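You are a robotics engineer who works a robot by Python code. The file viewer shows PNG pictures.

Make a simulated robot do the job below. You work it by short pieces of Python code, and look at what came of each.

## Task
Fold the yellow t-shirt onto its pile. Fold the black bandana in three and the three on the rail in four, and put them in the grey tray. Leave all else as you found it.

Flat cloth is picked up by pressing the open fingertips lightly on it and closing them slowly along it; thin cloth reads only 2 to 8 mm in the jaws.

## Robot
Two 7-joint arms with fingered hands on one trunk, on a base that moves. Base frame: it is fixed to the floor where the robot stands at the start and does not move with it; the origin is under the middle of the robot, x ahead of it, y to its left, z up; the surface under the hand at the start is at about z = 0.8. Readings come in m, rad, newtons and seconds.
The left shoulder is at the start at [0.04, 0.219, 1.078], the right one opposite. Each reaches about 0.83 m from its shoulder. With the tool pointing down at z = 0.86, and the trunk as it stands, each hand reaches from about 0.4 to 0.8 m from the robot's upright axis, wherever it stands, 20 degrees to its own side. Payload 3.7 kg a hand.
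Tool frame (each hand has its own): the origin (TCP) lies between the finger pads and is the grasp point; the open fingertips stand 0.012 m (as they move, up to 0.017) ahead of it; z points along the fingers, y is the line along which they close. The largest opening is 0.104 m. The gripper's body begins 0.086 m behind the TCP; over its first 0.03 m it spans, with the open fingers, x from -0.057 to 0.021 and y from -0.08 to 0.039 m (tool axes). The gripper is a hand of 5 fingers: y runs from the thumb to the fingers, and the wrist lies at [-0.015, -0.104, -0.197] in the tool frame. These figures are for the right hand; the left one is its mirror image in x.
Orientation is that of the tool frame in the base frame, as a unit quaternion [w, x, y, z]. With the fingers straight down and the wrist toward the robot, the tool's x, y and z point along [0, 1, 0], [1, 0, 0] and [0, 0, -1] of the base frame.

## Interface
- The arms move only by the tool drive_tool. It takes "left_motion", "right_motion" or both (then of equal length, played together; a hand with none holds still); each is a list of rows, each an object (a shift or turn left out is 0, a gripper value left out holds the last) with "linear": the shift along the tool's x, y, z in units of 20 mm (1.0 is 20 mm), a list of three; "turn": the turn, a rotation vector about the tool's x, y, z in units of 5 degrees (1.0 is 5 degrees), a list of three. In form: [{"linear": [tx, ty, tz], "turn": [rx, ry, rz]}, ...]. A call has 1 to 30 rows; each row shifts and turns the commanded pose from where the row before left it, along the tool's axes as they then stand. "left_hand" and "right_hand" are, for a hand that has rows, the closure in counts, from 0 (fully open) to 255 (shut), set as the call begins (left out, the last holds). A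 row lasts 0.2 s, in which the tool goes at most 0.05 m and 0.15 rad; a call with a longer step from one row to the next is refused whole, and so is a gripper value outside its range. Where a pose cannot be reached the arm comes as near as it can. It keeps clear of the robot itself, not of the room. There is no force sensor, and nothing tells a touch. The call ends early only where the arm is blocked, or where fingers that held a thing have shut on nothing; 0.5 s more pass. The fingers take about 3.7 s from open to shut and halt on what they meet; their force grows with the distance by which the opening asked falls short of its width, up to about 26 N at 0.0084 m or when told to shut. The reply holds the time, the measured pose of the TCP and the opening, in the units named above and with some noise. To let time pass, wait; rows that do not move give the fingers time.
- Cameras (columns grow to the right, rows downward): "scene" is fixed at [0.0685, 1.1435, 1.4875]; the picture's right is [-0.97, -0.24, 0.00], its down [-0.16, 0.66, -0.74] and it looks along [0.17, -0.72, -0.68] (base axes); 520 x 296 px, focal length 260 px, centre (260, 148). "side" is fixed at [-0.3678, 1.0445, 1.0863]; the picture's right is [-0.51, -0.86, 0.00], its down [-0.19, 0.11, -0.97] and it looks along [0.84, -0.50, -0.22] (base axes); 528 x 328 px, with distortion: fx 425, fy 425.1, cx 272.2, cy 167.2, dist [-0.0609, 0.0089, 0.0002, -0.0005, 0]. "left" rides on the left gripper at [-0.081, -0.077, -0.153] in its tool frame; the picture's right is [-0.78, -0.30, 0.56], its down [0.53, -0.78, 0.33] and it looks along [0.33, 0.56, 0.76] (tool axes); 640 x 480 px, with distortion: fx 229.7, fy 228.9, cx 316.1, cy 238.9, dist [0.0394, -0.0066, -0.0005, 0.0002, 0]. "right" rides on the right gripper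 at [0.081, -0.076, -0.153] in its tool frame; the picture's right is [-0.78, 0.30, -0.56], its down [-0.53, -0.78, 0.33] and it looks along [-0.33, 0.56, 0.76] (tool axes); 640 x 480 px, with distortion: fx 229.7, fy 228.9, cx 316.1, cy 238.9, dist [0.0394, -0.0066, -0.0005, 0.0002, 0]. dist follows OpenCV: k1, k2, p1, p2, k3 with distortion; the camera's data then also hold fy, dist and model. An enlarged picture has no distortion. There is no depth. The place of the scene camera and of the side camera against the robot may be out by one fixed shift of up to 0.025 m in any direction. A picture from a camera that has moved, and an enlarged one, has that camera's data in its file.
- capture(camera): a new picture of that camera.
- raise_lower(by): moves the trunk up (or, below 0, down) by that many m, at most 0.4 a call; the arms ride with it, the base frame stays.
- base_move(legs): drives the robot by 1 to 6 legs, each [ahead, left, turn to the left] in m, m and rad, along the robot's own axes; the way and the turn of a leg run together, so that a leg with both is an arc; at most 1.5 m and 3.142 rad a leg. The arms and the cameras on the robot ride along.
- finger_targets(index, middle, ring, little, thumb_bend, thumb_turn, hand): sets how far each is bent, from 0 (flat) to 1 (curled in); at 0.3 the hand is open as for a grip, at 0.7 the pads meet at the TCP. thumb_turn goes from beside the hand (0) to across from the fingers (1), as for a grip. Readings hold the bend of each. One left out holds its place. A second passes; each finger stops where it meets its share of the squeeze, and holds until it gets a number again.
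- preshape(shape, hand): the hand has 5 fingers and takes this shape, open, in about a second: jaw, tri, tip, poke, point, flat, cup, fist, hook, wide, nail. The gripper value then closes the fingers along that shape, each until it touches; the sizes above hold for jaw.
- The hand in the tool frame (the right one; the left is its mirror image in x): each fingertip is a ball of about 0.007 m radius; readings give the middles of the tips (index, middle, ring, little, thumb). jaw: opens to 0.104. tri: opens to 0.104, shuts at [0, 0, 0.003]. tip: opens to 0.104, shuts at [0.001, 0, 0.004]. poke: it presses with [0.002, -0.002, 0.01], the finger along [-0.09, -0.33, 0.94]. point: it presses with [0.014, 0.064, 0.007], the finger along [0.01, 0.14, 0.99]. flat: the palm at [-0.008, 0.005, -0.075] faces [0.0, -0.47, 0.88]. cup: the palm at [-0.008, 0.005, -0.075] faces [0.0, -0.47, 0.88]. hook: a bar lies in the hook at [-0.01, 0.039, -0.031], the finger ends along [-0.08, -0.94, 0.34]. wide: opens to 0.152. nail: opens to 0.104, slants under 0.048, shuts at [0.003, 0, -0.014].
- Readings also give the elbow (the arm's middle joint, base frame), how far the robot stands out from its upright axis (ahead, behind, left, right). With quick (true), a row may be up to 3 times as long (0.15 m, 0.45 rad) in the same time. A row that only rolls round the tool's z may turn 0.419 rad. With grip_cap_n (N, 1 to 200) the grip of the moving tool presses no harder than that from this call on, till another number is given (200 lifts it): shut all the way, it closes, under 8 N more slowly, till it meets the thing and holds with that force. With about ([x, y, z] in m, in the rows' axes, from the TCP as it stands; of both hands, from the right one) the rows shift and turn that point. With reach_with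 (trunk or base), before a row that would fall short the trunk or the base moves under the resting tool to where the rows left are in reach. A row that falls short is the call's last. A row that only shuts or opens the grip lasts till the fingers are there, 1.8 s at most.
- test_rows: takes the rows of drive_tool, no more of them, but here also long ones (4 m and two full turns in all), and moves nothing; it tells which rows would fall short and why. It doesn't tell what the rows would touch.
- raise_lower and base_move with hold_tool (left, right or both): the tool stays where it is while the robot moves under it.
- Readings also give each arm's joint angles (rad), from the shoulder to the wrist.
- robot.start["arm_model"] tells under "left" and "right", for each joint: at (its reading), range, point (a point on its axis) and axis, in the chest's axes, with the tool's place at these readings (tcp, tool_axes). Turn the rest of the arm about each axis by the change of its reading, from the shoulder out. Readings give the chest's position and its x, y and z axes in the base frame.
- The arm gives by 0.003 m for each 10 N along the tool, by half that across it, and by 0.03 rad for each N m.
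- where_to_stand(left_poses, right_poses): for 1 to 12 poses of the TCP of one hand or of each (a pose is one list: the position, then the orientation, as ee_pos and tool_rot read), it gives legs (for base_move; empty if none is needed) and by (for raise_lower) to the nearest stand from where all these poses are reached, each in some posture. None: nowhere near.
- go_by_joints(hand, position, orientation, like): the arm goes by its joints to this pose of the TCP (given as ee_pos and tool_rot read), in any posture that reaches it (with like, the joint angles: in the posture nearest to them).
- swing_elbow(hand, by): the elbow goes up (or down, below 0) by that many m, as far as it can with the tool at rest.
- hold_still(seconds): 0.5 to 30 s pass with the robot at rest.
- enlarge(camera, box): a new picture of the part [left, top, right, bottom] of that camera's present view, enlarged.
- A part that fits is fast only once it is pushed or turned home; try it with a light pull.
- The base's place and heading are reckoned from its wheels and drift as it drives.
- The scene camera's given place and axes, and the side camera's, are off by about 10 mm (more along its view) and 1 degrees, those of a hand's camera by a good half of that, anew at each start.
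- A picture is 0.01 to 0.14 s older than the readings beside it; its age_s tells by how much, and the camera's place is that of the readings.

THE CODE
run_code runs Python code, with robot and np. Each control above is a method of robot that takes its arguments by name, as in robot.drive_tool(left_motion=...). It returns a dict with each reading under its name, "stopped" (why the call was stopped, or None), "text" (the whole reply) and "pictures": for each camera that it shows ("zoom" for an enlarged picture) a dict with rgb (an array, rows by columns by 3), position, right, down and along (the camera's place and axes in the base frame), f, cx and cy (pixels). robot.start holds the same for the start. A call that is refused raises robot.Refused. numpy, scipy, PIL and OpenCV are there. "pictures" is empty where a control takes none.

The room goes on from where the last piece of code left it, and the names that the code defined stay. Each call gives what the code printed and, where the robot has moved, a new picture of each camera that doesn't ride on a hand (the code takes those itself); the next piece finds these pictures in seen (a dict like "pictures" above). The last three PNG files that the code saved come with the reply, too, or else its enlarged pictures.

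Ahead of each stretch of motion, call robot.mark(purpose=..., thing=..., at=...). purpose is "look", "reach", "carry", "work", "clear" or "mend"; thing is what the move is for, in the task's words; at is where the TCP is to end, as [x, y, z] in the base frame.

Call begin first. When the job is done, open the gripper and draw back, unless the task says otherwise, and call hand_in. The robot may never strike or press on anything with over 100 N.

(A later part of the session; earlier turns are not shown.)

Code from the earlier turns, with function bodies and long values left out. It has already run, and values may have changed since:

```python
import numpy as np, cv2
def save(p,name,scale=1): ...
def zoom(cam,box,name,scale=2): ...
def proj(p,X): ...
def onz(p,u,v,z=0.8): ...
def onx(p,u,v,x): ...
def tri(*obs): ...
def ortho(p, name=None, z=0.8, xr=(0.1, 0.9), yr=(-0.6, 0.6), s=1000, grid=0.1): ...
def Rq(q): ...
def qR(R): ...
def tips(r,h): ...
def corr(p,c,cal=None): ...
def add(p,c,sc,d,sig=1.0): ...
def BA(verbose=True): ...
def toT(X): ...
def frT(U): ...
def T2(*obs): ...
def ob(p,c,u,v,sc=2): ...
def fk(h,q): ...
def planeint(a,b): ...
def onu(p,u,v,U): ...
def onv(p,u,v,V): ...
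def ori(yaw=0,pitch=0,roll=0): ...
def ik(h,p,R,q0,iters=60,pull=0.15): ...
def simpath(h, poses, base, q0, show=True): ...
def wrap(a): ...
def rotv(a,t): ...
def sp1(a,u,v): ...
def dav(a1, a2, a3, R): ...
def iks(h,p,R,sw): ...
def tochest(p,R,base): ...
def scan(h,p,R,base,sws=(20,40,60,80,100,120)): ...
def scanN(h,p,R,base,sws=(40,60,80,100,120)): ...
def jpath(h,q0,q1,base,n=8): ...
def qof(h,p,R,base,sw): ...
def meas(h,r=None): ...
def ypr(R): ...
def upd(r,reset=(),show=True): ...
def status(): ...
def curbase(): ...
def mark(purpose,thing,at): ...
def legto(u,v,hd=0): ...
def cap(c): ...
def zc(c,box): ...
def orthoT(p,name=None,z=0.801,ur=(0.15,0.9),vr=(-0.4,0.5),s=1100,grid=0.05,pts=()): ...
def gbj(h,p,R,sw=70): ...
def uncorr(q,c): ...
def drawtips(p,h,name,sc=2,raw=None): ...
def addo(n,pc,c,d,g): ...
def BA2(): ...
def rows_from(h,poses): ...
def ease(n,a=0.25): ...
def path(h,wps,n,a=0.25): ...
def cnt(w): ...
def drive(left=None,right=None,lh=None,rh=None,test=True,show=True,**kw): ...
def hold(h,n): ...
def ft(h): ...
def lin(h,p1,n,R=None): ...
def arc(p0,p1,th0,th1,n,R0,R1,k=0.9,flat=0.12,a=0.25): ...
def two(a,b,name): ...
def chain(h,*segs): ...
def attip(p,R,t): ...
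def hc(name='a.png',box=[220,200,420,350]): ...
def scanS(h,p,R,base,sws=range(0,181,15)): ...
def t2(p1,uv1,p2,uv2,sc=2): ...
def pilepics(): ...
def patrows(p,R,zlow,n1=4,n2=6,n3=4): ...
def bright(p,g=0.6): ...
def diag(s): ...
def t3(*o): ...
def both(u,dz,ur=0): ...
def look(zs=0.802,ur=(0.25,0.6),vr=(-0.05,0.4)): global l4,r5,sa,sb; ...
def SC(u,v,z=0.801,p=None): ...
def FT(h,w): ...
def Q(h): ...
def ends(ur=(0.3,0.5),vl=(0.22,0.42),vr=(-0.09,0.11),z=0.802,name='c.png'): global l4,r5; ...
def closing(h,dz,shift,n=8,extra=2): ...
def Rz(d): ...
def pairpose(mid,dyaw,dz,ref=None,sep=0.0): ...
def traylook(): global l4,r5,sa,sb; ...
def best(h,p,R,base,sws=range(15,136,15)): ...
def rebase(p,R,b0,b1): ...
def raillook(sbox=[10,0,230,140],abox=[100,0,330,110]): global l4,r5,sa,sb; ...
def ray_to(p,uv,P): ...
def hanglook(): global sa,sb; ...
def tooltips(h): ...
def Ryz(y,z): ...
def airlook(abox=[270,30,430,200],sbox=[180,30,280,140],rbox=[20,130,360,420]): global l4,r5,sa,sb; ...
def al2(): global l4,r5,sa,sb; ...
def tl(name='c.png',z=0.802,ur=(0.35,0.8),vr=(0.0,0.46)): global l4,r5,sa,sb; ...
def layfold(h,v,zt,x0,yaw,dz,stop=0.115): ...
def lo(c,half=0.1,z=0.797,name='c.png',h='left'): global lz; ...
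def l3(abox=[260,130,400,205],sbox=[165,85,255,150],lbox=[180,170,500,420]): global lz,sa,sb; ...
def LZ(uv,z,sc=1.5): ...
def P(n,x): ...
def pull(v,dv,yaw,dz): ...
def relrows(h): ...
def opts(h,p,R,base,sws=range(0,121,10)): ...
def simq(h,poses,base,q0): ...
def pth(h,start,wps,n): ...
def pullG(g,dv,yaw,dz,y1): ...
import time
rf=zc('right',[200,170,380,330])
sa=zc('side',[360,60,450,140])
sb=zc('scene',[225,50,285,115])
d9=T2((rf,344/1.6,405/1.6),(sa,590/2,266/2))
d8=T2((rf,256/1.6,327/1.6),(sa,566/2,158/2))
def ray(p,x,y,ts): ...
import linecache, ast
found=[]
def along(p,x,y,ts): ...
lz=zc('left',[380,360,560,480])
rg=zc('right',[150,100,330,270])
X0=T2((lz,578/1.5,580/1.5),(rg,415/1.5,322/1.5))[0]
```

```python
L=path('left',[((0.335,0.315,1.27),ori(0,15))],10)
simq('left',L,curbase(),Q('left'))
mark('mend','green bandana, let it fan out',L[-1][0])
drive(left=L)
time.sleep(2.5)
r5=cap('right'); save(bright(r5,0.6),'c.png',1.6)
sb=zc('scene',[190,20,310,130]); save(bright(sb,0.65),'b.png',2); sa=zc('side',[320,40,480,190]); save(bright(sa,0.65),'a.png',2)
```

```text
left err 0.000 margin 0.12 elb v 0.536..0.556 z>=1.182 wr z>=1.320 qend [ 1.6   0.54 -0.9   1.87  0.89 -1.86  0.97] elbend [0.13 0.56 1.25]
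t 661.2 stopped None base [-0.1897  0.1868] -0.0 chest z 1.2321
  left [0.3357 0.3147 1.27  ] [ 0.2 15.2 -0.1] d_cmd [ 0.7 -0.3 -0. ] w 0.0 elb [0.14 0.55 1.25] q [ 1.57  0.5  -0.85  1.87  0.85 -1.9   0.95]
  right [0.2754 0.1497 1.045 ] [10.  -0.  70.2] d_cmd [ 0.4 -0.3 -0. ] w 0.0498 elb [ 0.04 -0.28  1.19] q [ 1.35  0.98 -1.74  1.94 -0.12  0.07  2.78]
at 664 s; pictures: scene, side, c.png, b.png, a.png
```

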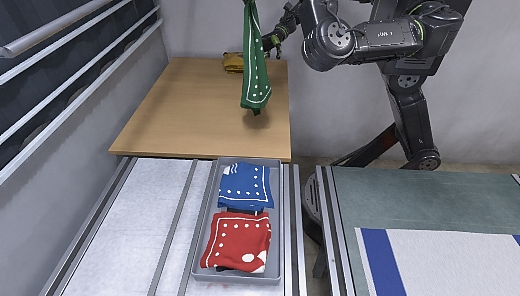

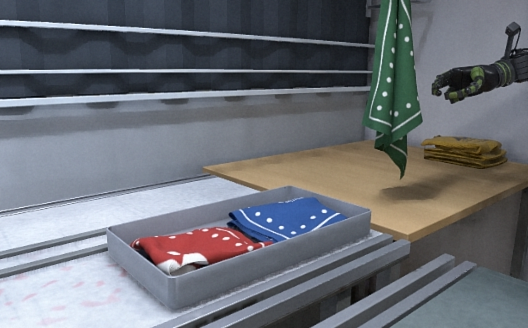

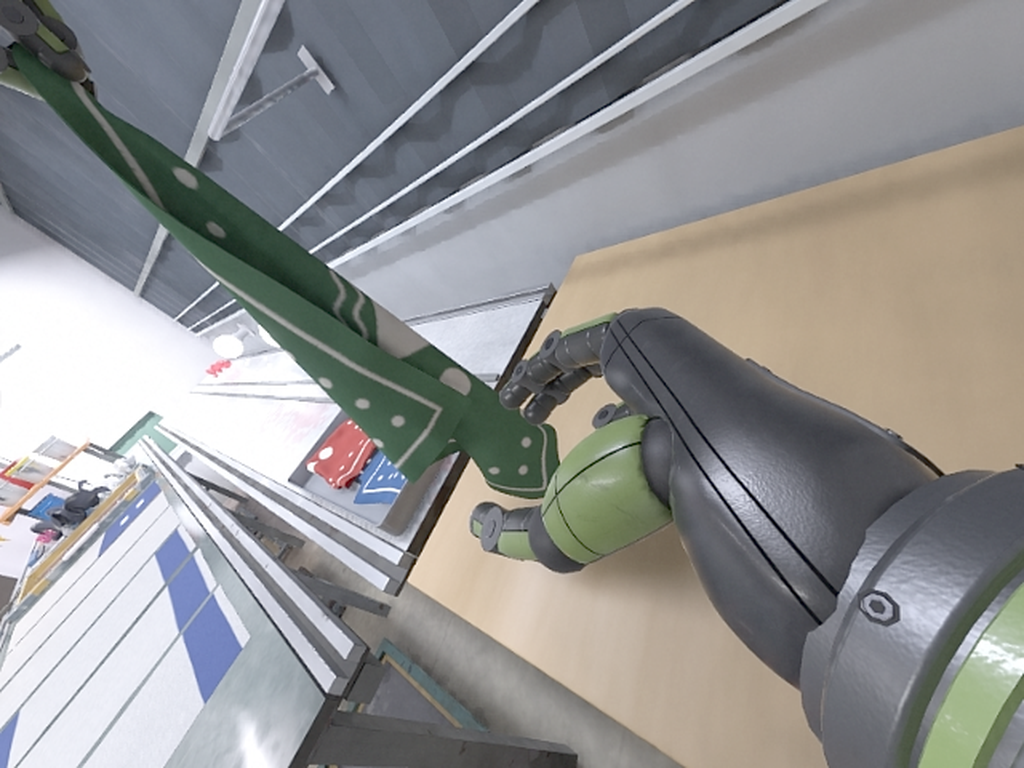

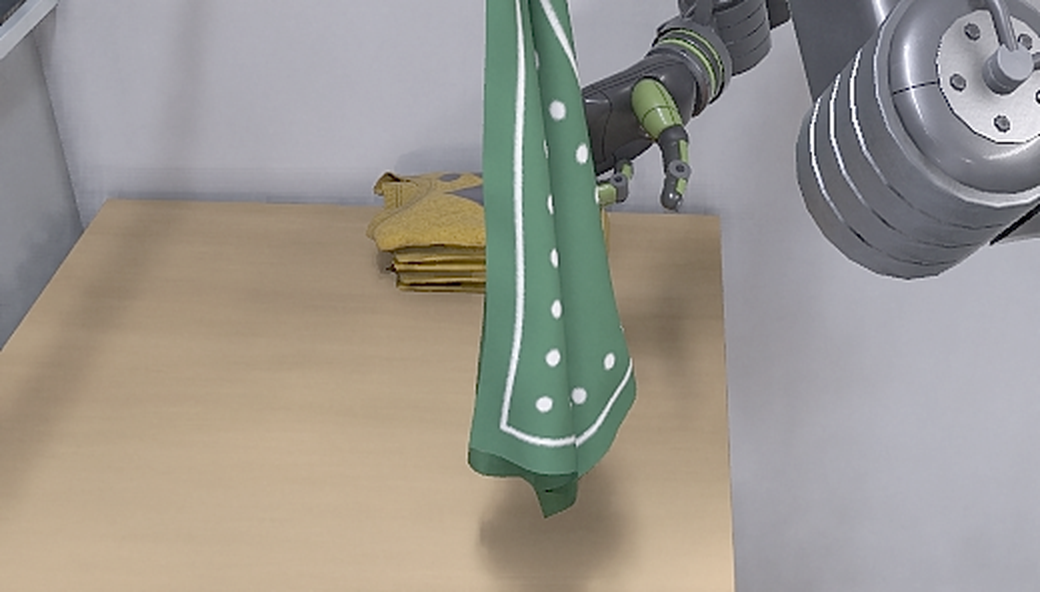

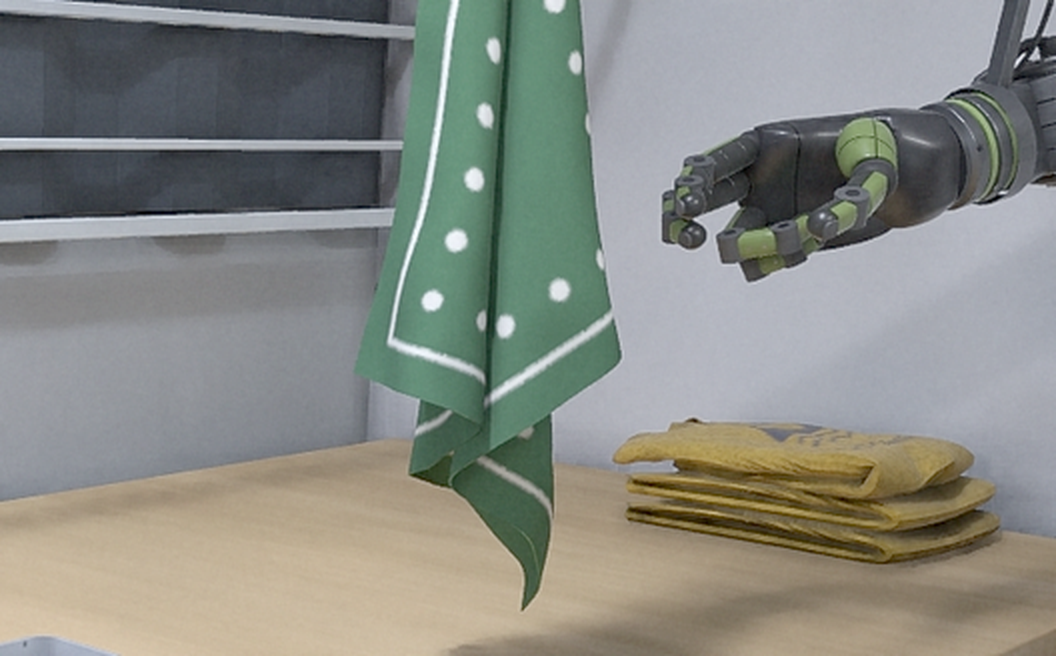

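```python
L=path('left',[((0.365,0.305,1.30),ori(0,102))],14)
simq('left',L,curbase(),Q('left'))
mark('mend','green bandana, turn its second corner outward',L[-1][0])
drive(left=L)
time.sleep(2.5)
r5=cap('right'); save(bright(r5,0.6),'c.png',1.6)
sb=zc('scene',[180,10,300,120]); save(bright(sb,0.65),'b.png',2); sa=zc('side',[320,30,480,180]); save(bright(sa,0.65),'a.png',2)
```

```text
left err 0.000 margin 0.16 elb v 0.558..0.607 z>=1.147 wr z>=1.157 qend [ 1.21  0.69 -1.41  2.01 -1.14 -1.35  1.75] elbend [0.09 0.6  1.15]
t 667.6 stopped None base [-0.1897  0.1868] -0.0 chest z 1.2316
  left [0.3661 0.3044 1.2998] [-178.9   78.   179.3] d_cmd [ 1.1 -0.6 -0.2] w 0.0 elb [0.09 0.59 1.12] q [ 1.12  0.67 -1.29  2.01 -1.18 -1.27  1.7 ]
  right [0.2754 0.1498 1.0451] [10.  -0.  70.2] d_cmd [ 0.4 -0.2  0.1] w 0.0498 elb [ 0.04 -0.28  1.19] q [ 1.35  0.98 -1.74  1.94 -0.12  0.07  2.78]
at 672 s; pictures: scene, side, c.png, b.png, a.png
```

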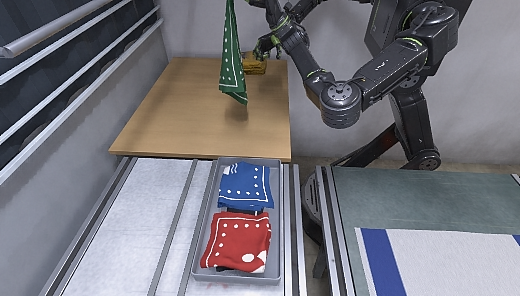

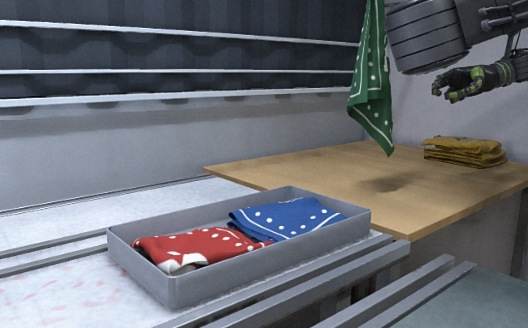

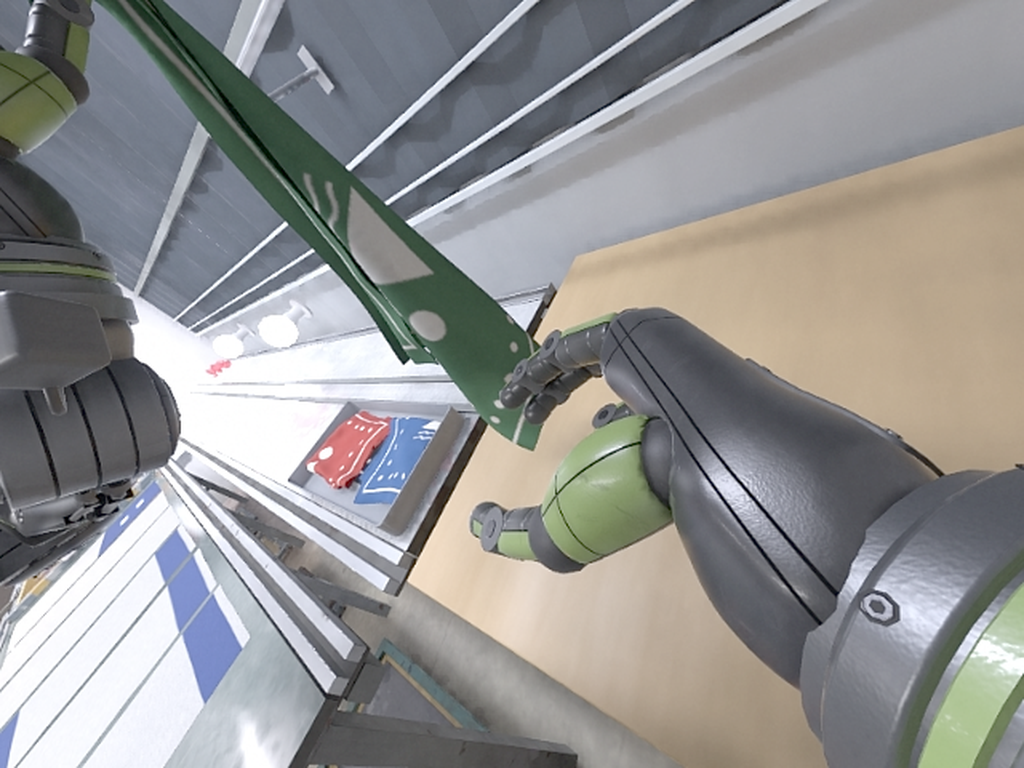

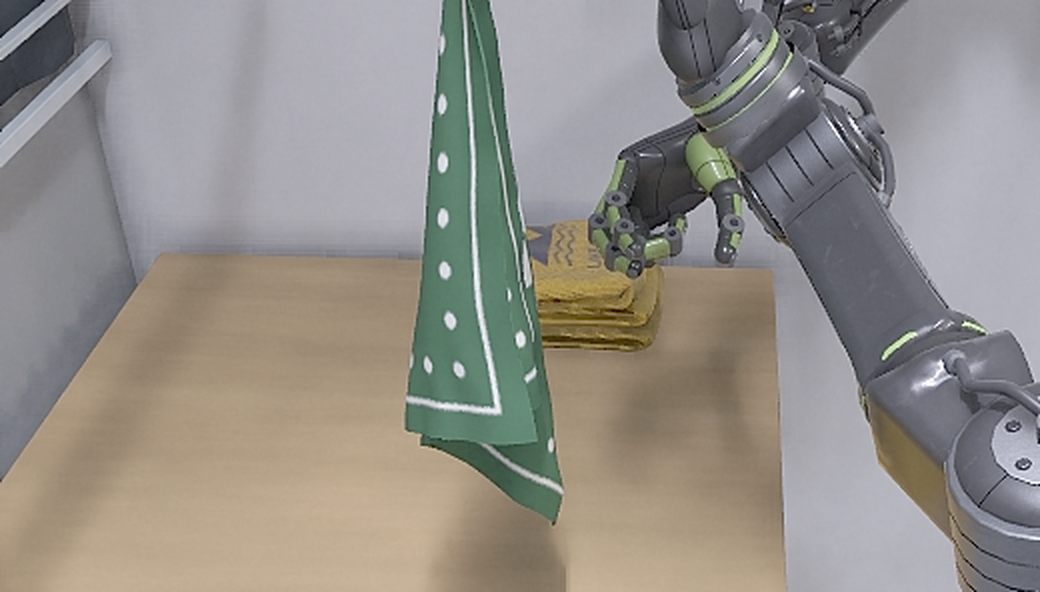

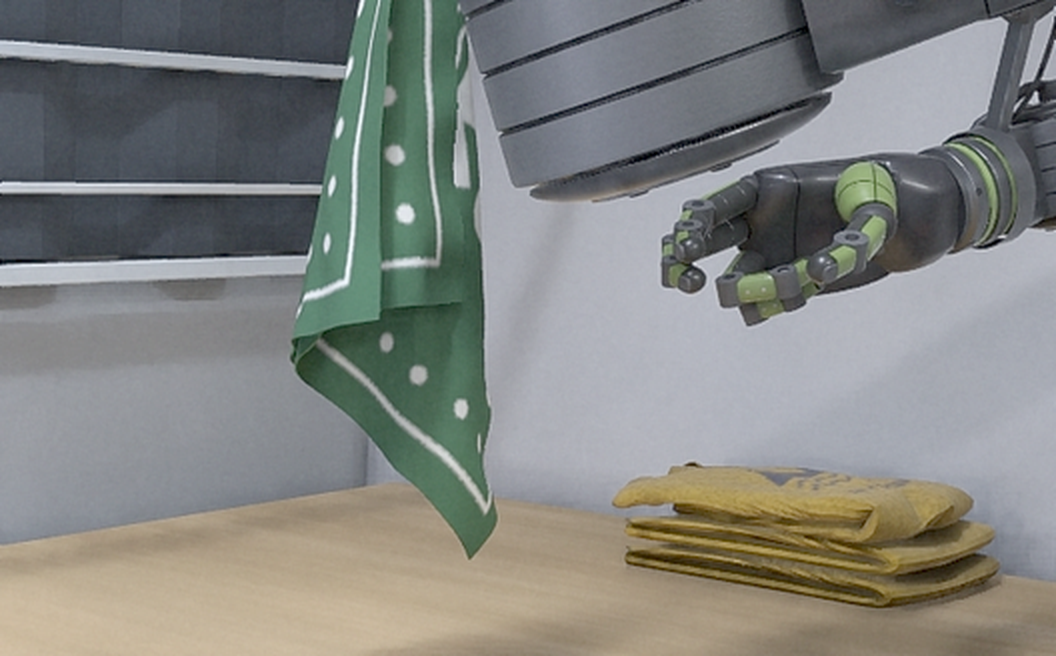

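```python
b=curbase()
for pos in [(0.36,0.33,1.28),(0.38,0.36,1.28)]:
  for yaw in (-10,-25,-40):
    for pt,ro in ((45,50),(45,70),(30,60)):
        L=path('left',[(pos,ori(yaw,pt,ro))],16)
        print(pos,yaw,pt,ro,best('left',pos,ori(yaw,pt,ro),b),end=' ')
        simq('left',L,b,Q('left'))
```

```text
(0.36, 0.33, 1.28) -10 45 50 D0.37 m0.31@30   left err 0.000 margin 0.05 elb v 0.470..0.592 z>=1.125 wr z>=1.161 qend [ 1.27  0.25 -1.    1.96 -0.45 -1.96  0.35] elbend [0.15 0.47 1.15]
(0.36, 0.33, 1.28) -10 45 70 D0.42 m0.31@30   left err 0.000 margin 0.11 elb v 0.419..0.590 z>=1.109 wr z>=1.160 qend [ 1.14  0.09 -0.97  1.76 -0.92 -1.88  0.09] elbend [0.14 0.42 1.11]
(0.36, 0.33, 1.28) -10 30 60 D0.41 m0.21@135   left err 0.003 margin 0.00 elb v 0.421..0.592 z>=1.125 wr z>=1.162 qend [ 1.23  0.09 -0.88  1.81 -0.57 -2.   -0.04] elbend [0.16 0.42 1.14]
(0.36, 0.33, 1.28) -25 45 50 D0.33 m0.38@30   left err 0.000 margin 0.22 elb v 0.547..0.597 z>=1.125 wr z>=1.160 qend [ 1.41  0.51 -1.13  2.14 -0.09 -1.79  0.6 ] elbend [0.14 0.55 1.2 ]
(0.36, 0.33, 1.28) -25 45 70 D0.37 m0.42@30   left err 0.000 margin 0.16 elb v 0.487..0.592 z>=1.125 wr z>=1.160 qend [ 1.23  0.31 -1.1   1.99 -0.59 -1.85  0.25] elbend [0.14 0.49 1.14]
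(0.36, 0.33, 1.28) -25 30 60 D0.36 m0.39@135   left err 0.000 margin 0.08 elb v 0.519..0.597 z>=1.126 wr z>=1.161 qend [ 1.51  0.42 -1.19  2.02  0.02 -1.93  0.37] elbend [0.15 0.52 1.22]
(0.36, 0.33, 1.28) -40 45 50 D0.30 m0.28@120   left err 0.000 margin 0.25 elb v 0.594..0.620 z>=1.126 wr z>=1.160 qend [ 1.53  0.76 -1.25  2.23  0.13 -1.44  0.75] elbend [0.1  0.61 1.23]
(0.36, 0.33, 1.28) -40 45 70 D0.32 m0.35@60   left err 0.000 margin 0.31 elb v 0.557..0.598 z>=1.126 wr z>=1.160 qend [ 1.36  0.55 -1.23  2.17 -0.31 -1.69  0.49] elbend [0.13 0.56 1.18]
(0.36, 0.33, 1.28) -40 30 60 D0.32 m0.36@120   left err 0.000 margin 0.27 elb v 0.582..0.613 z>=1.126 wr z>=1.161 qend [ 1.62  0.64 -1.29  2.16  0.25 -1.62  0.49] elbend [0.12 0.58 1.25]
(0.38, 0.36, 1.28) -10 45 50 D0.38 m0.37@30   left err 0.000 margin 0.11 elb v 0.507..0.592 z>=1.125 wr z>=1.161 qend [ 1.32  0.37 -1.04  1.95 -0.33 -1.9   0.45] elbend [0.15 0.51 1.17]
(0.38, 0.36, 1.28) -10 45 70 D0.42 m0.38@30   left err 0.000 margin 0.14 elb v 0.453..0.591 z>=1.124 wr z>=1.160 qend [ 1.18  0.2  -1.    1.76 -0.8  -1.86  0.17] elbend [0.15 0.45 1.12]
(0.38, 0.36, 1.28) -10 30 60 D0.41 m0.29@135   left err 0.001 margin 0.00 elb v 0.481..0.593 z>=1.126 wr z>=1.162 qend [ 1.4   0.29 -1.06  1.8  -0.26 -2.01  0.21] elbend [0.16 0.48 1.19]
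(0.38, 0.36, 1.28) -25 45 50 D0.34 m0.41@120   left err 0.000 margin 0.32 elb v 0.578..0.604 z>=1.126 wr z>=1.160 qend [ 1.44  0.62 -1.17  2.11 -0.02 -1.67  0.66] elbend [0.12 0.58 1.21]
(0.38, 0.36, 1.28) -25 45 70 D0.37 m0.49@30   left err 0.000 margin 0.22 elb v 0.521..0.593 z>=1.125 wr z>=1.160 qend [ 1.28  0.42 -1.13  1.98 -0.49 -1.79  0.35] elbend [0.14 0.52 1.16]
(0.38, 0.36, 1.28) -25 30 60 D0.37 m0.40@120   left err 0.000 margin 0.19 elb v 0.549..0.602 z>=1.126 wr z>=1.161 qend [ 1.54  0.52 -1.22  2.    0.09 -1.82  0.41] elbend [0.14 0.55 1.23]
(0.38, 0.36, 1.28) -40 45 50 D0.32 m0.33@105   left err 0.000 margin 0.29 elb v 0.594..0.636 z>=1.126 wr z>=1.160 qend [ 1.54  0.85 -1.28  2.18  0.15 -1.3   0.77] elbend [0.08 0.63 1.23]
(0.38, 0.36, 1.28) -40 45 70 D0.33 m0.38@90   left err 0.000 margin 0.34 elb v 0.587..0.606 z>=1.126 wr z>=1.160 qend [ 1.4   0.66 -1.26  2.14 -0.25 -1.58  0.57] elbend [0.11 0.59 1.19]
(0.38, 0.36, 1.28) -40 30 60 D0.33 m0.39@120   left err 0.000 margin 0.29 elb v 0.595..0.624 z>=1.127 wr z>=1.161 qend [ 1.63  0.74 -1.31  2.12  0.27 -1.49  0.49] elbend [0.1  0.61 1.25]
at 672 s; pictures: none, as the robot has not moved
```

```python
L=path('left',[((0.37,0.35,1.28),ori(-25,45,62))],16)
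simq('left',L,curbase(),Q('left'))
mark('mend','green bandana, turn its second corner outward',L[-1][0])
drive(left=L)
time.sleep(2.5)
r5=cap('right'); save(bright(r5,0.6),'c.png',1.6)
sb=zc('scene',[170,20,290,130]); save(bright(sb,0.65),'b.png',2); sa=zc('side',[290,40,450,190]); save(bright(sa,0.65),'a.png',2)
```

```text
left err 0.000 margin 0.20 elb v 0.532..0.594 z>=1.125 wr z>=1.160 qend [ 1.33  0.46 -1.13  2.06 -0.33 -1.81  0.43] elbend [0.14 0.53 1.17]
t 675.5 stopped None base [-0.1897  0.1868] -0.0 chest z 1.2289
  left [0.3701 0.349  1.2806] [-25.1  45.   62.2] d_cmd [ 0.1 -1.   0.6] w 0.0 elb [0.14 0.54 1.2 ] q [ 1.43  0.48 -1.23  2.06 -0.25 -1.85  0.52]
  right [0.2752 0.1495 1.0451] [10.  -0.  70.2] d_cmd [ 0.2 -0.5  0.1] w 0.0498 elb [ 0.04 -0.28  1.19] q [ 1.36  0.98 -1.75  1.94 -0.12  0.07  2.78]
at 676 s; pictures: scene, side, c.png, b.png, a.png
```

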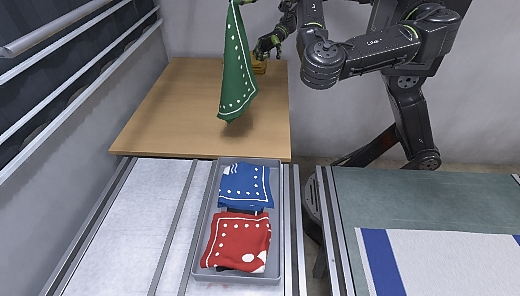

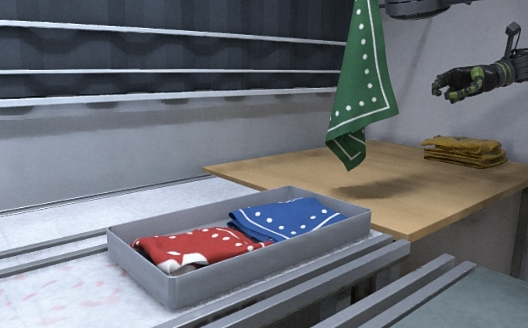

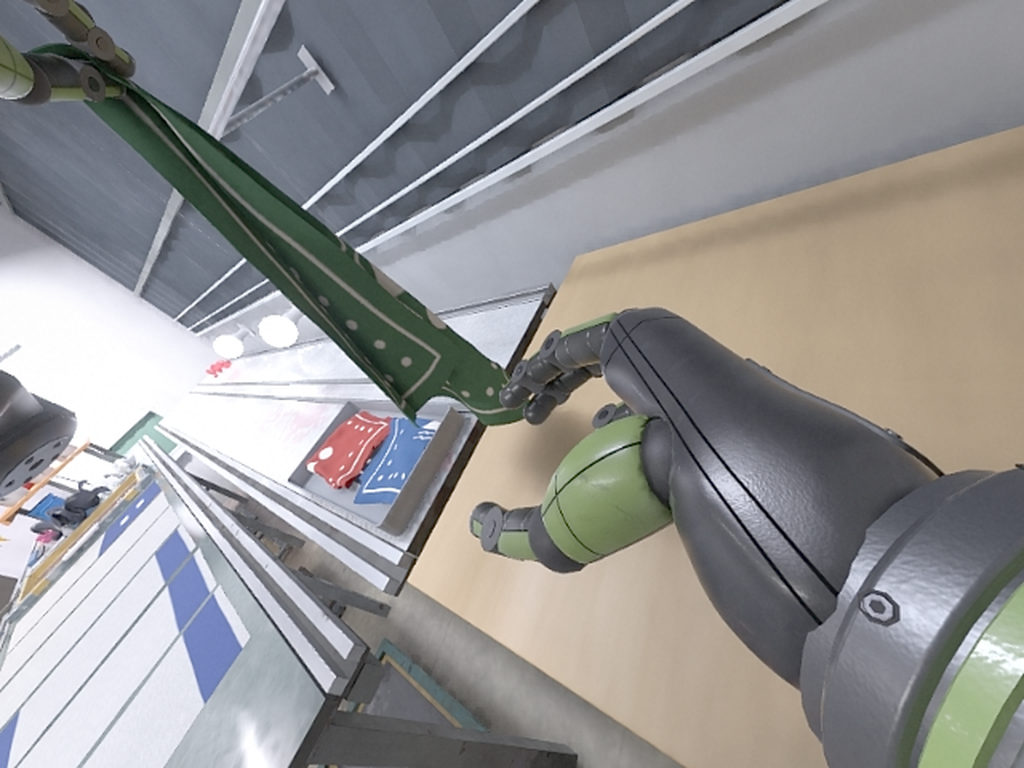

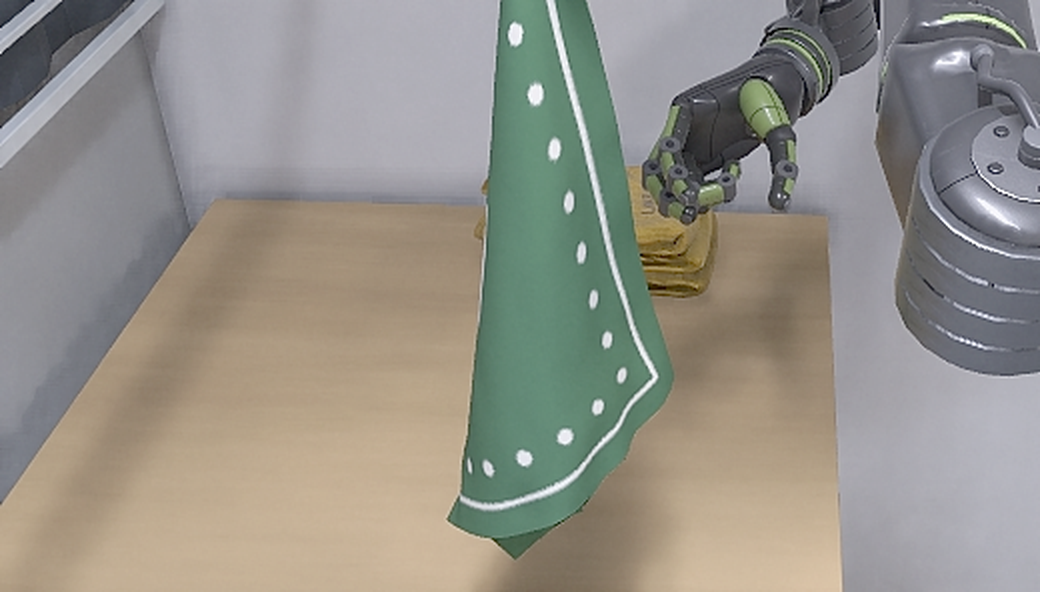

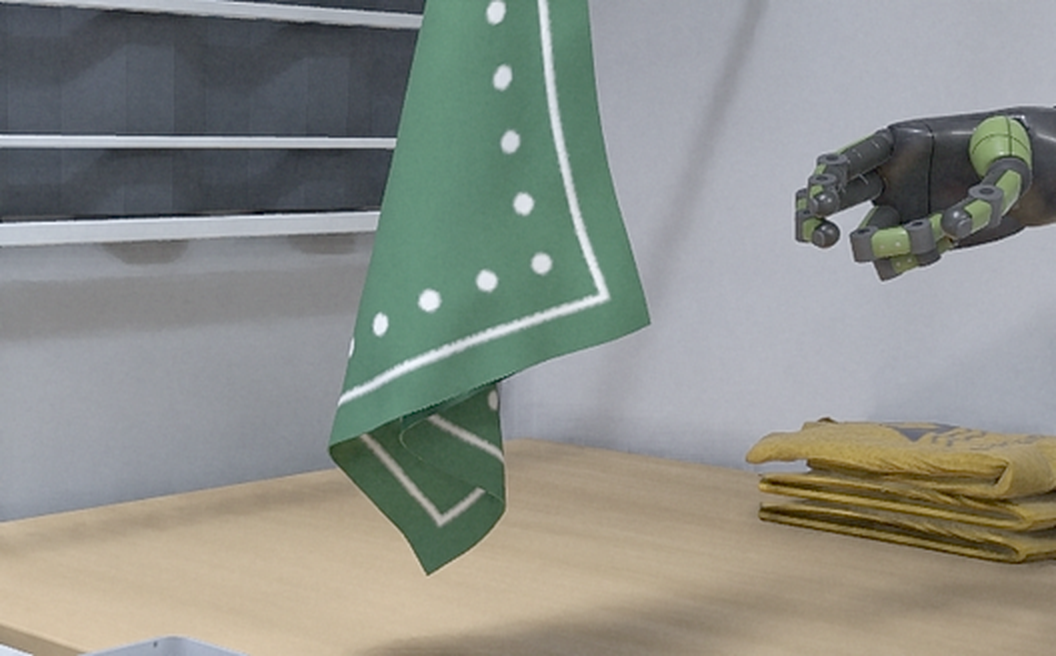

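```python
for n,a,b_ in [('line corner',(657,377),(605,297)),('corner',(673,376),(650,323)),('dot9',(622,375),(541,263)),('dot across',(598,407),(487,280)),('dot across2',(565,437),(429,300)),('dot8',(607,340),(523,203)),('dot7',(594,299),(510,141))]:
    P(n,t2(sb,a,sa,b_))
rf=zc('right',[190,170,340,290]); save(bright(rf,0.5),'c.png',1.6)
X=t2(sb,(657,377),sa,(605,297))[0]; print('BL line corner in right cam',proj(rf,frT(X))*1.6)
X=t2(sb,(673,376),sa,(650,323))[0]; print('BL corner in right cam',proj(rf,frT(X))*1.6)
lz=cap('left'); save(bright(lz,0.6),'a.png',1.6); print('in left cam',proj(lz,frT(X))*1.6)
```

```text
line corner [0.3199 0.3341 1.0049] [0.0005 0.0005]
corner [0.3112 0.3092 0.9914] [0. 0.]
dot9 [0.3392 0.3593 1.0206] [0.0004 0.0004]
dot across [0.3514 0.3835 1.0129] [0.0001 0.0001]
dot across2 [0.3697 0.4028 1.0033] [0.0002 0.0002]
dot8 [0.3467 0.3658 1.0481] [0.0002 0.0002]
dot7 [0.353  0.3696 1.0764] [0.0004 0.0004]
BL line corner in right cam [447.85995506 547.50018004]
BL corner in right cam [526.63294348 617.8298696 ]
in left cam [nan nan]
at 676 s; pictures: c.png, a.png
```

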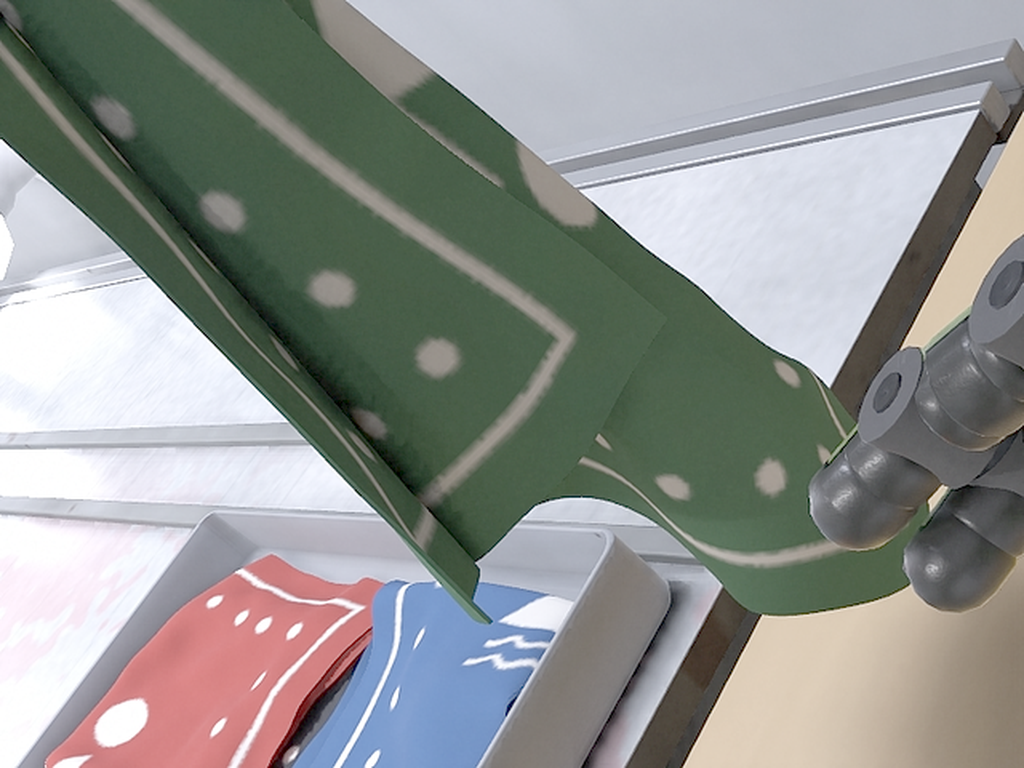

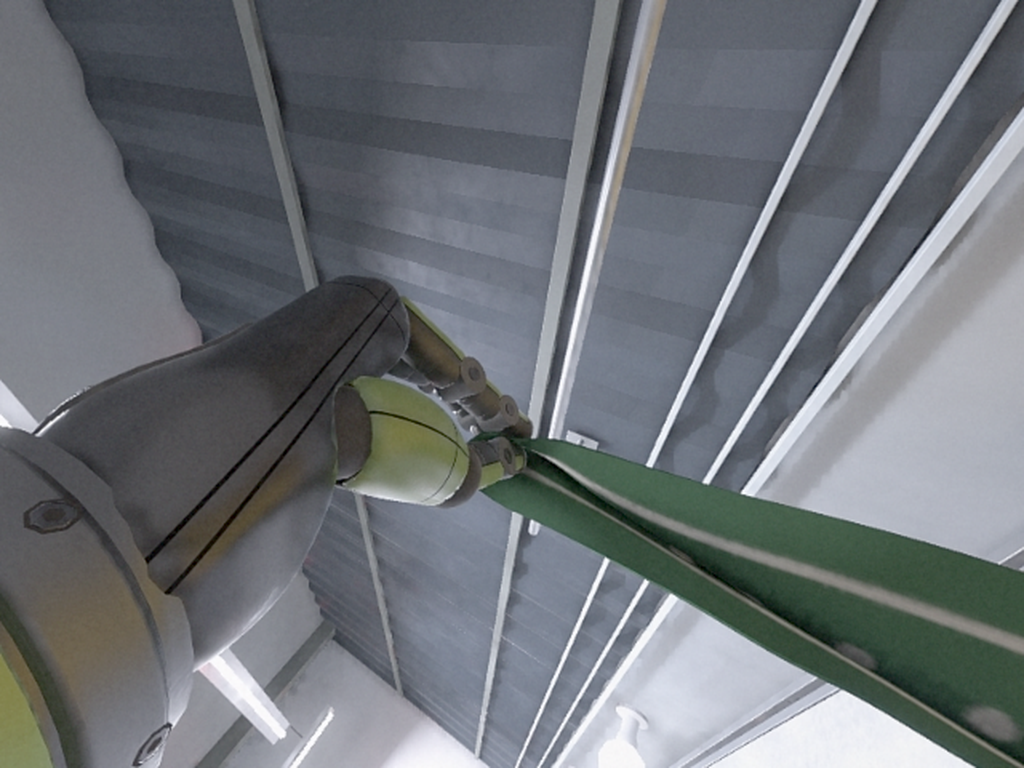

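```python
for X in along(rf,572/1.6,337/1.6,(0.33,0.35,0.37,0.39,0.41)): print(X.round(3),round(float(np.linalg.norm(X-meas('left')[0])),3))
b=curbase(); RP2=ori(-20,0,68); gB=np.array([0.315,0.3455,1.015]); preB=gB-RP2[:,2]*0.055
R_=path('right',[(preB,RP2)],12); q=simq('right',R_,b,Q('right'))
R2=pth('right',R_[-1],[(gB,RP2)],5); q=simq('right',R2,b,q)
print('cams',toT(lz['position']).round(3),(gB+RP2@[0.081,-0.076,-0.153]).round(3))
print(robot.test_rows(right_motion=rows_from('right',R_+R2))['text'][:100])
for cz in (1.10,1.16,1.229):
    base=(b[0],b[1],0,cz); print('chest',cz)
    for pt in (0,-15):
        print(' R',pt,[best('right',p,ori(4,pt),base) for p in ((0.43,0.10,1.135),(0.28,0.10,1.03),(0.19,0.10,0.94),(0.39,0.10,0.835))])
    for y,pt in ((-90,45),(-70,45),(-70,28)):
        print(' L',y,pt,[best('left',p,ori(y,pt),base) for p in ((0.43,0.37,1.12),(0.28,0.37,1.02),(0.19,0.37,0.93),(0.39,0.37,0.825))])
```

```text
[0.361 0.29  1.032] 0.256
[0.369 0.306 1.023] 0.261
[0.377 0.322 1.015] 0.267
[0.385 0.338 1.006] 0.275
[0.394 0.354 0.998] 0.284
  right err 0.000 margin 0.30 elb v -0.280..-0.124 z>=1.027 wr z>=1.096 qend [ 0.82  0.36 -1.25  2.   -0.09 -1.05  2.37] elbend [ 0.08 -0.12  1.03]
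  right err 0.000 margin 0.54 elb v -0.115..-0.068 z>=1.001 wr z>=1.075 qend [ 0.74  0.18 -1.18  1.8  -0.16 -0.98  2.28] elbend [ 0.07 -0.07  1.  ]
cams [0.252 0.226 1.227] [0.205 0.267 1.147]
every row is in reach
right fingertips at the last pose, as now bent (base frame): [[0.288, 0.392, 1
chest 1.1
 R 0 ['D0.54 m0.69@105', 'D0.37 m0.52@120', 'D0.26 m0.12@135', 'D0.45 m0.84@90']
 R -15 ['D0.60 m0.46@120', 'D0.42 m0.59@105', 'D0.32 m0.32@120', 'D0.50 m0.75@90']
 L -90 45 ['D0.62   --   ', 'D0.48 m0.56@45', 'D0.41 m0.58@45', 'D0.62   --   ']
 L -70 45 ['D0.55 m0.73@45', 'D0.41 m0.69@45', 'D0.34 m0.43@60', 'D0.55 m0.73@45']
 L -70 28 ['D0.57 m0.67@60', 'D0.41 m0.70@60', 'D0.32 m0.36@90', 'D0.53 m0.84@60']
chest 1.16
 R 0 ['D0.52 m0.77@105', 'D0.35 m0.45@120', 'D0.26 m0.12@135', 'D0.47 m0.90@90']
 R -15 ['D0.57 m0.56@105', 'D0.41 m0.67@105', 'D0.31 m0.30@120', 'D0.51 m0.79@90']
 L -90 45 ['D0.62   --   ', 'D0.48 m0.55@45', 'D0.43 m0.55@45', 'D0.64   --   ']
 L -70 45 ['D0.55 m0.74@45', 'D0.41 m0.72@45', 'D0.37 m0.52@60', 'D0.58 m0.70@45']
 L -70 28 ['D0.55 m0.74@60', 'D0.40 m0.69@75', 'D0.34 m0.41@90', 'D0.55 m0.83@45']
chest 1.229
 R 0 ['D0.50 m0.76@105', 'D0.34 m0.43@105', 'D0.27 m0.17@120', 'D0.49 m0.85@90']
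 R -15 ['D0.56 m0.66@105', 'D0.40 m0.65@105', 'D0.32 m0.33@120', 'D0.53 m0.74@90']
 L -90 45 ['D0.62   --   ', 'D0.50 m0.52@45', 'D0.46 m0.59@60', 'D0.67   --   ']
 L -70 45 ['D0.55 m0.74@45', 'D0.43 m0.80@45', 'D0.40 m0.67@60', 'D0.61 m0.17@135']
 L -70 28 ['D0.55 m0.79@60', 'D0.41 m0.72@75', 'D0.37 m0.52@90', 'D0.58 m0.73@60']
at 676 s; pictures: scene, side
```

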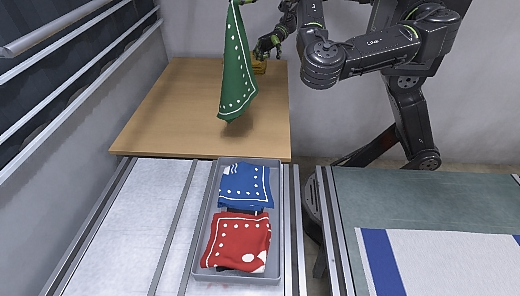

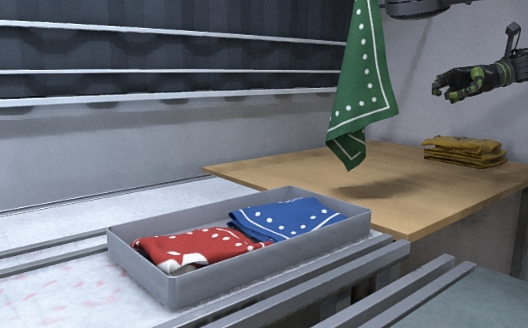

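```python
mark('reach','green bandana, second corner',gB)
drive(right=R_,rh=cnt(0.04))
rf=zc('right',[230,190,400,340]); save(bright(rf,0.5),'c.png',1.6)
sb=zc('scene',[205,55,285,130]); save(bright(sb,0.65),'b.png',2); sa=zc('side',[345,70,445,150]); save(bright(sa,0.65),'a.png',2)
print(ft('right')[[0,1,4]],'target in right cam',proj(rf,frT(gB))*1.6)
```

```text
t 679.1 stopped None base [-0.1897  0.1868] -0.0 chest z 1.2312
  left [0.3705 0.3499 1.2799] [-25.   45.1  62.1] d_cmd [ 0.5 -0.1 -0.1] w 0.0 elb [0.14 0.54 1.2 ] q [ 1.43  0.48 -1.24  2.06 -0.26 -1.85  0.52]
  right [0.2972 0.2976 1.0361] [-19.8  -0.3  68. ] d_cmd [-0.4  0.   0.5] w 0.0382 elb [ 0.11 -0.14  1.08] q [ 1.03  0.41 -1.47  2.   -0.09 -1.06  2.62]
[[0.3246 0.2953 1.0428]
 [0.3222 0.2889 1.0253]
 [0.2714 0.3101 1.0355]] target in right cam [358.36418828 541.35339241]
at 679 s; pictures: scene, side, c.png, b.png, a.png
```

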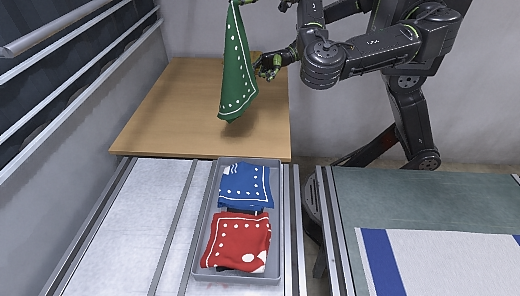

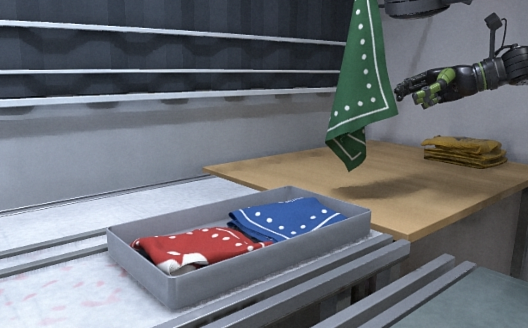

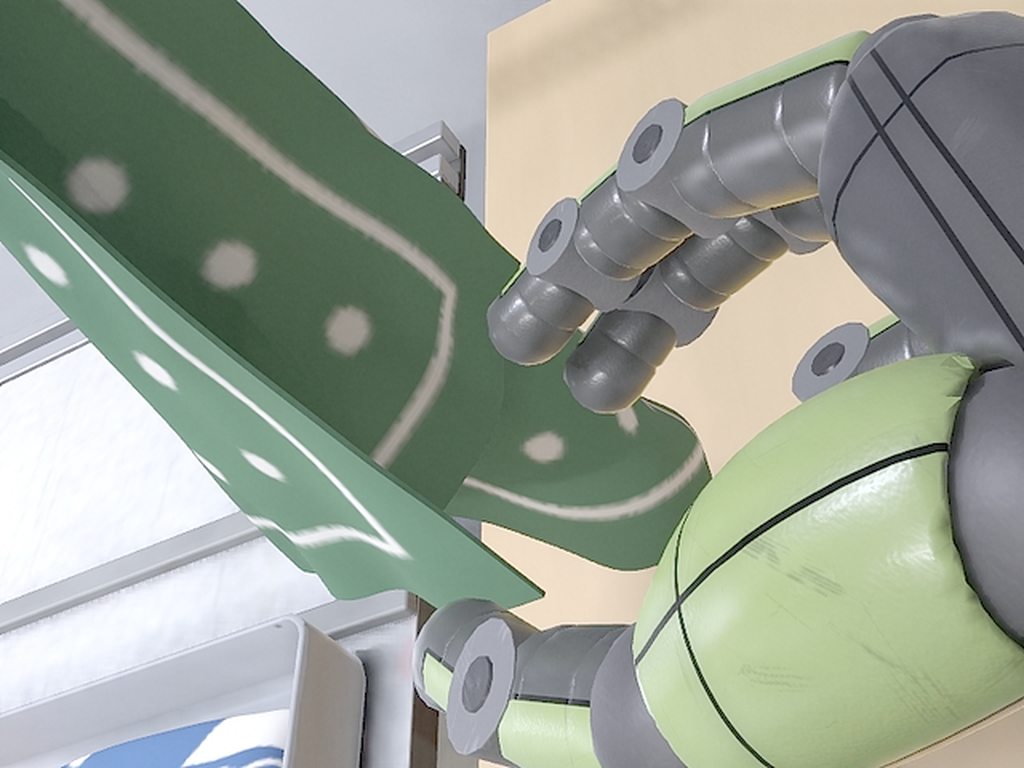

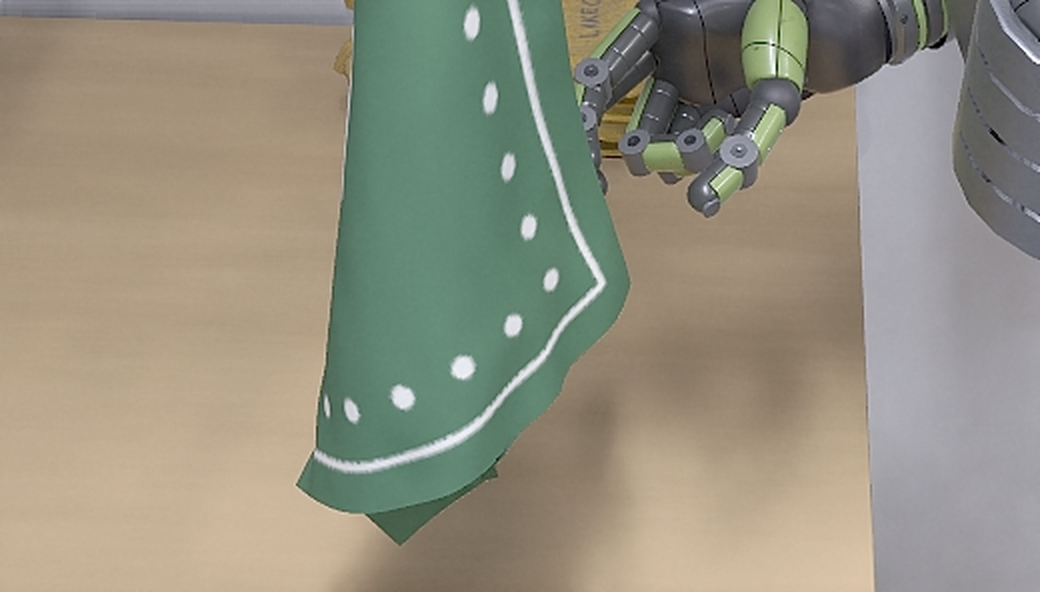

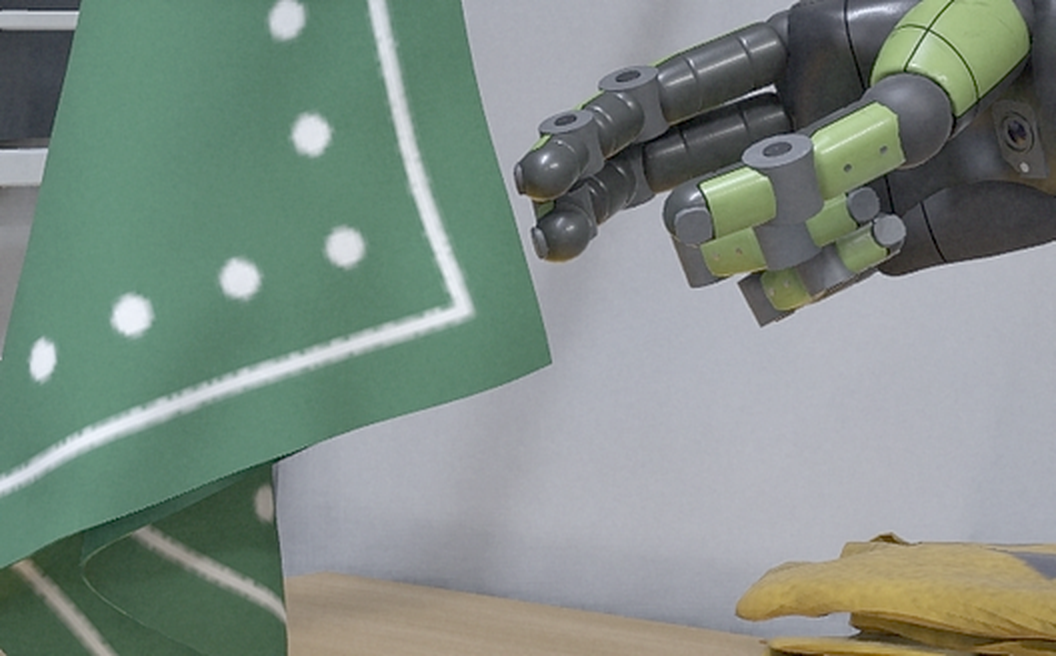

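```python
th=t2(sb,(706,192),sa,(695,213)); lc=t2(sb,(602,282),sa,(465,311)); P('thumb',th); P('line corner',lc); off=ft('right')[4]-th[0]; print('told-seen',off.round(4))
gB=lc[0]+off+RP2[:,2]*0.002+RP2[:,0]*0.004+RP2[:,1]*0.002; print(gB)
assert np.linalg.norm(gB-np.array([0.315,0.3455,1.015]))<0.012
drive(right=path('right',[(gB,RP2)],6))
drive(right=hold('right',3),rh=255,grip_cap_n=10)
rf=zc('right',[230,190,400,340]); save(bright(rf,0.5),'c.png',1.6)
sb=zc('scene',[205,55,285,130]); save(bright(sb,0.65),'b.png',2); sa=zc('side',[345,70,445,150]); save(bright(sa,0.65),'a.png',2)
print(tooltips('right')[[0,1,4]])
```

```text
thumb [0.2775 0.3043 1.03  ] [0.001 0.001]
line corner [0.3199 0.3374 1.0043] [0.0004 0.0004]
told-seen [-0.0061  0.0058  0.0055]
[0.31682611 0.34566656 1.01275952]
t 681.4 stopped None base [-0.1897  0.1868] -0.0 chest z 1.2312
  left [0.3705 0.3506 1.2798] [-25.   45.1  62.1] d_cmd [ 0.5  0.6 -0.2] w 0.0 elb [0.14 0.54 1.2 ] q [ 1.43  0.48 -1.24  2.06 -0.26 -1.85  0.52]
  right [0.3162 0.3452 1.0121] [-19.8   0.1  68. ] d_cmd [-0.7 -0.5 -0.7] w 0.0382 elb [ 0.11 -0.09  1.06] q [ 0.96  0.25 -1.43  1.8  -0.15 -1.01  2.57]
t 684.3 stopped None base [-0.1897  0.1868] -0.0 chest z 1.2312
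  left [0.3705 0.3506 1.2795] [-25.1  45.1  62. ] d_cmd [ 0.5  0.6 -0.5] w 0.0 elb [0.14 0.54 1.2 ] q [ 1.43  0.48 -1.24  2.06 -0.26 -1.85  0.52]
  right [0.3161 0.3453 1.0125] [-19.8   0.   67.9] d_cmd [-0.8 -0.4 -0.3] w 0.0 elb [ 0.11 -0.09  1.06] q [ 0.96  0.25 -1.43  1.8  -0.15 -1.01  2.57]
[[ 0.0084  0.0011  0.0045]
 [-0.009   0.0011  0.0049]
 [-0.0015 -0.0101  0.0039]]
at 685 s; pictures: scene, side, c.png, b.png, a.png
```

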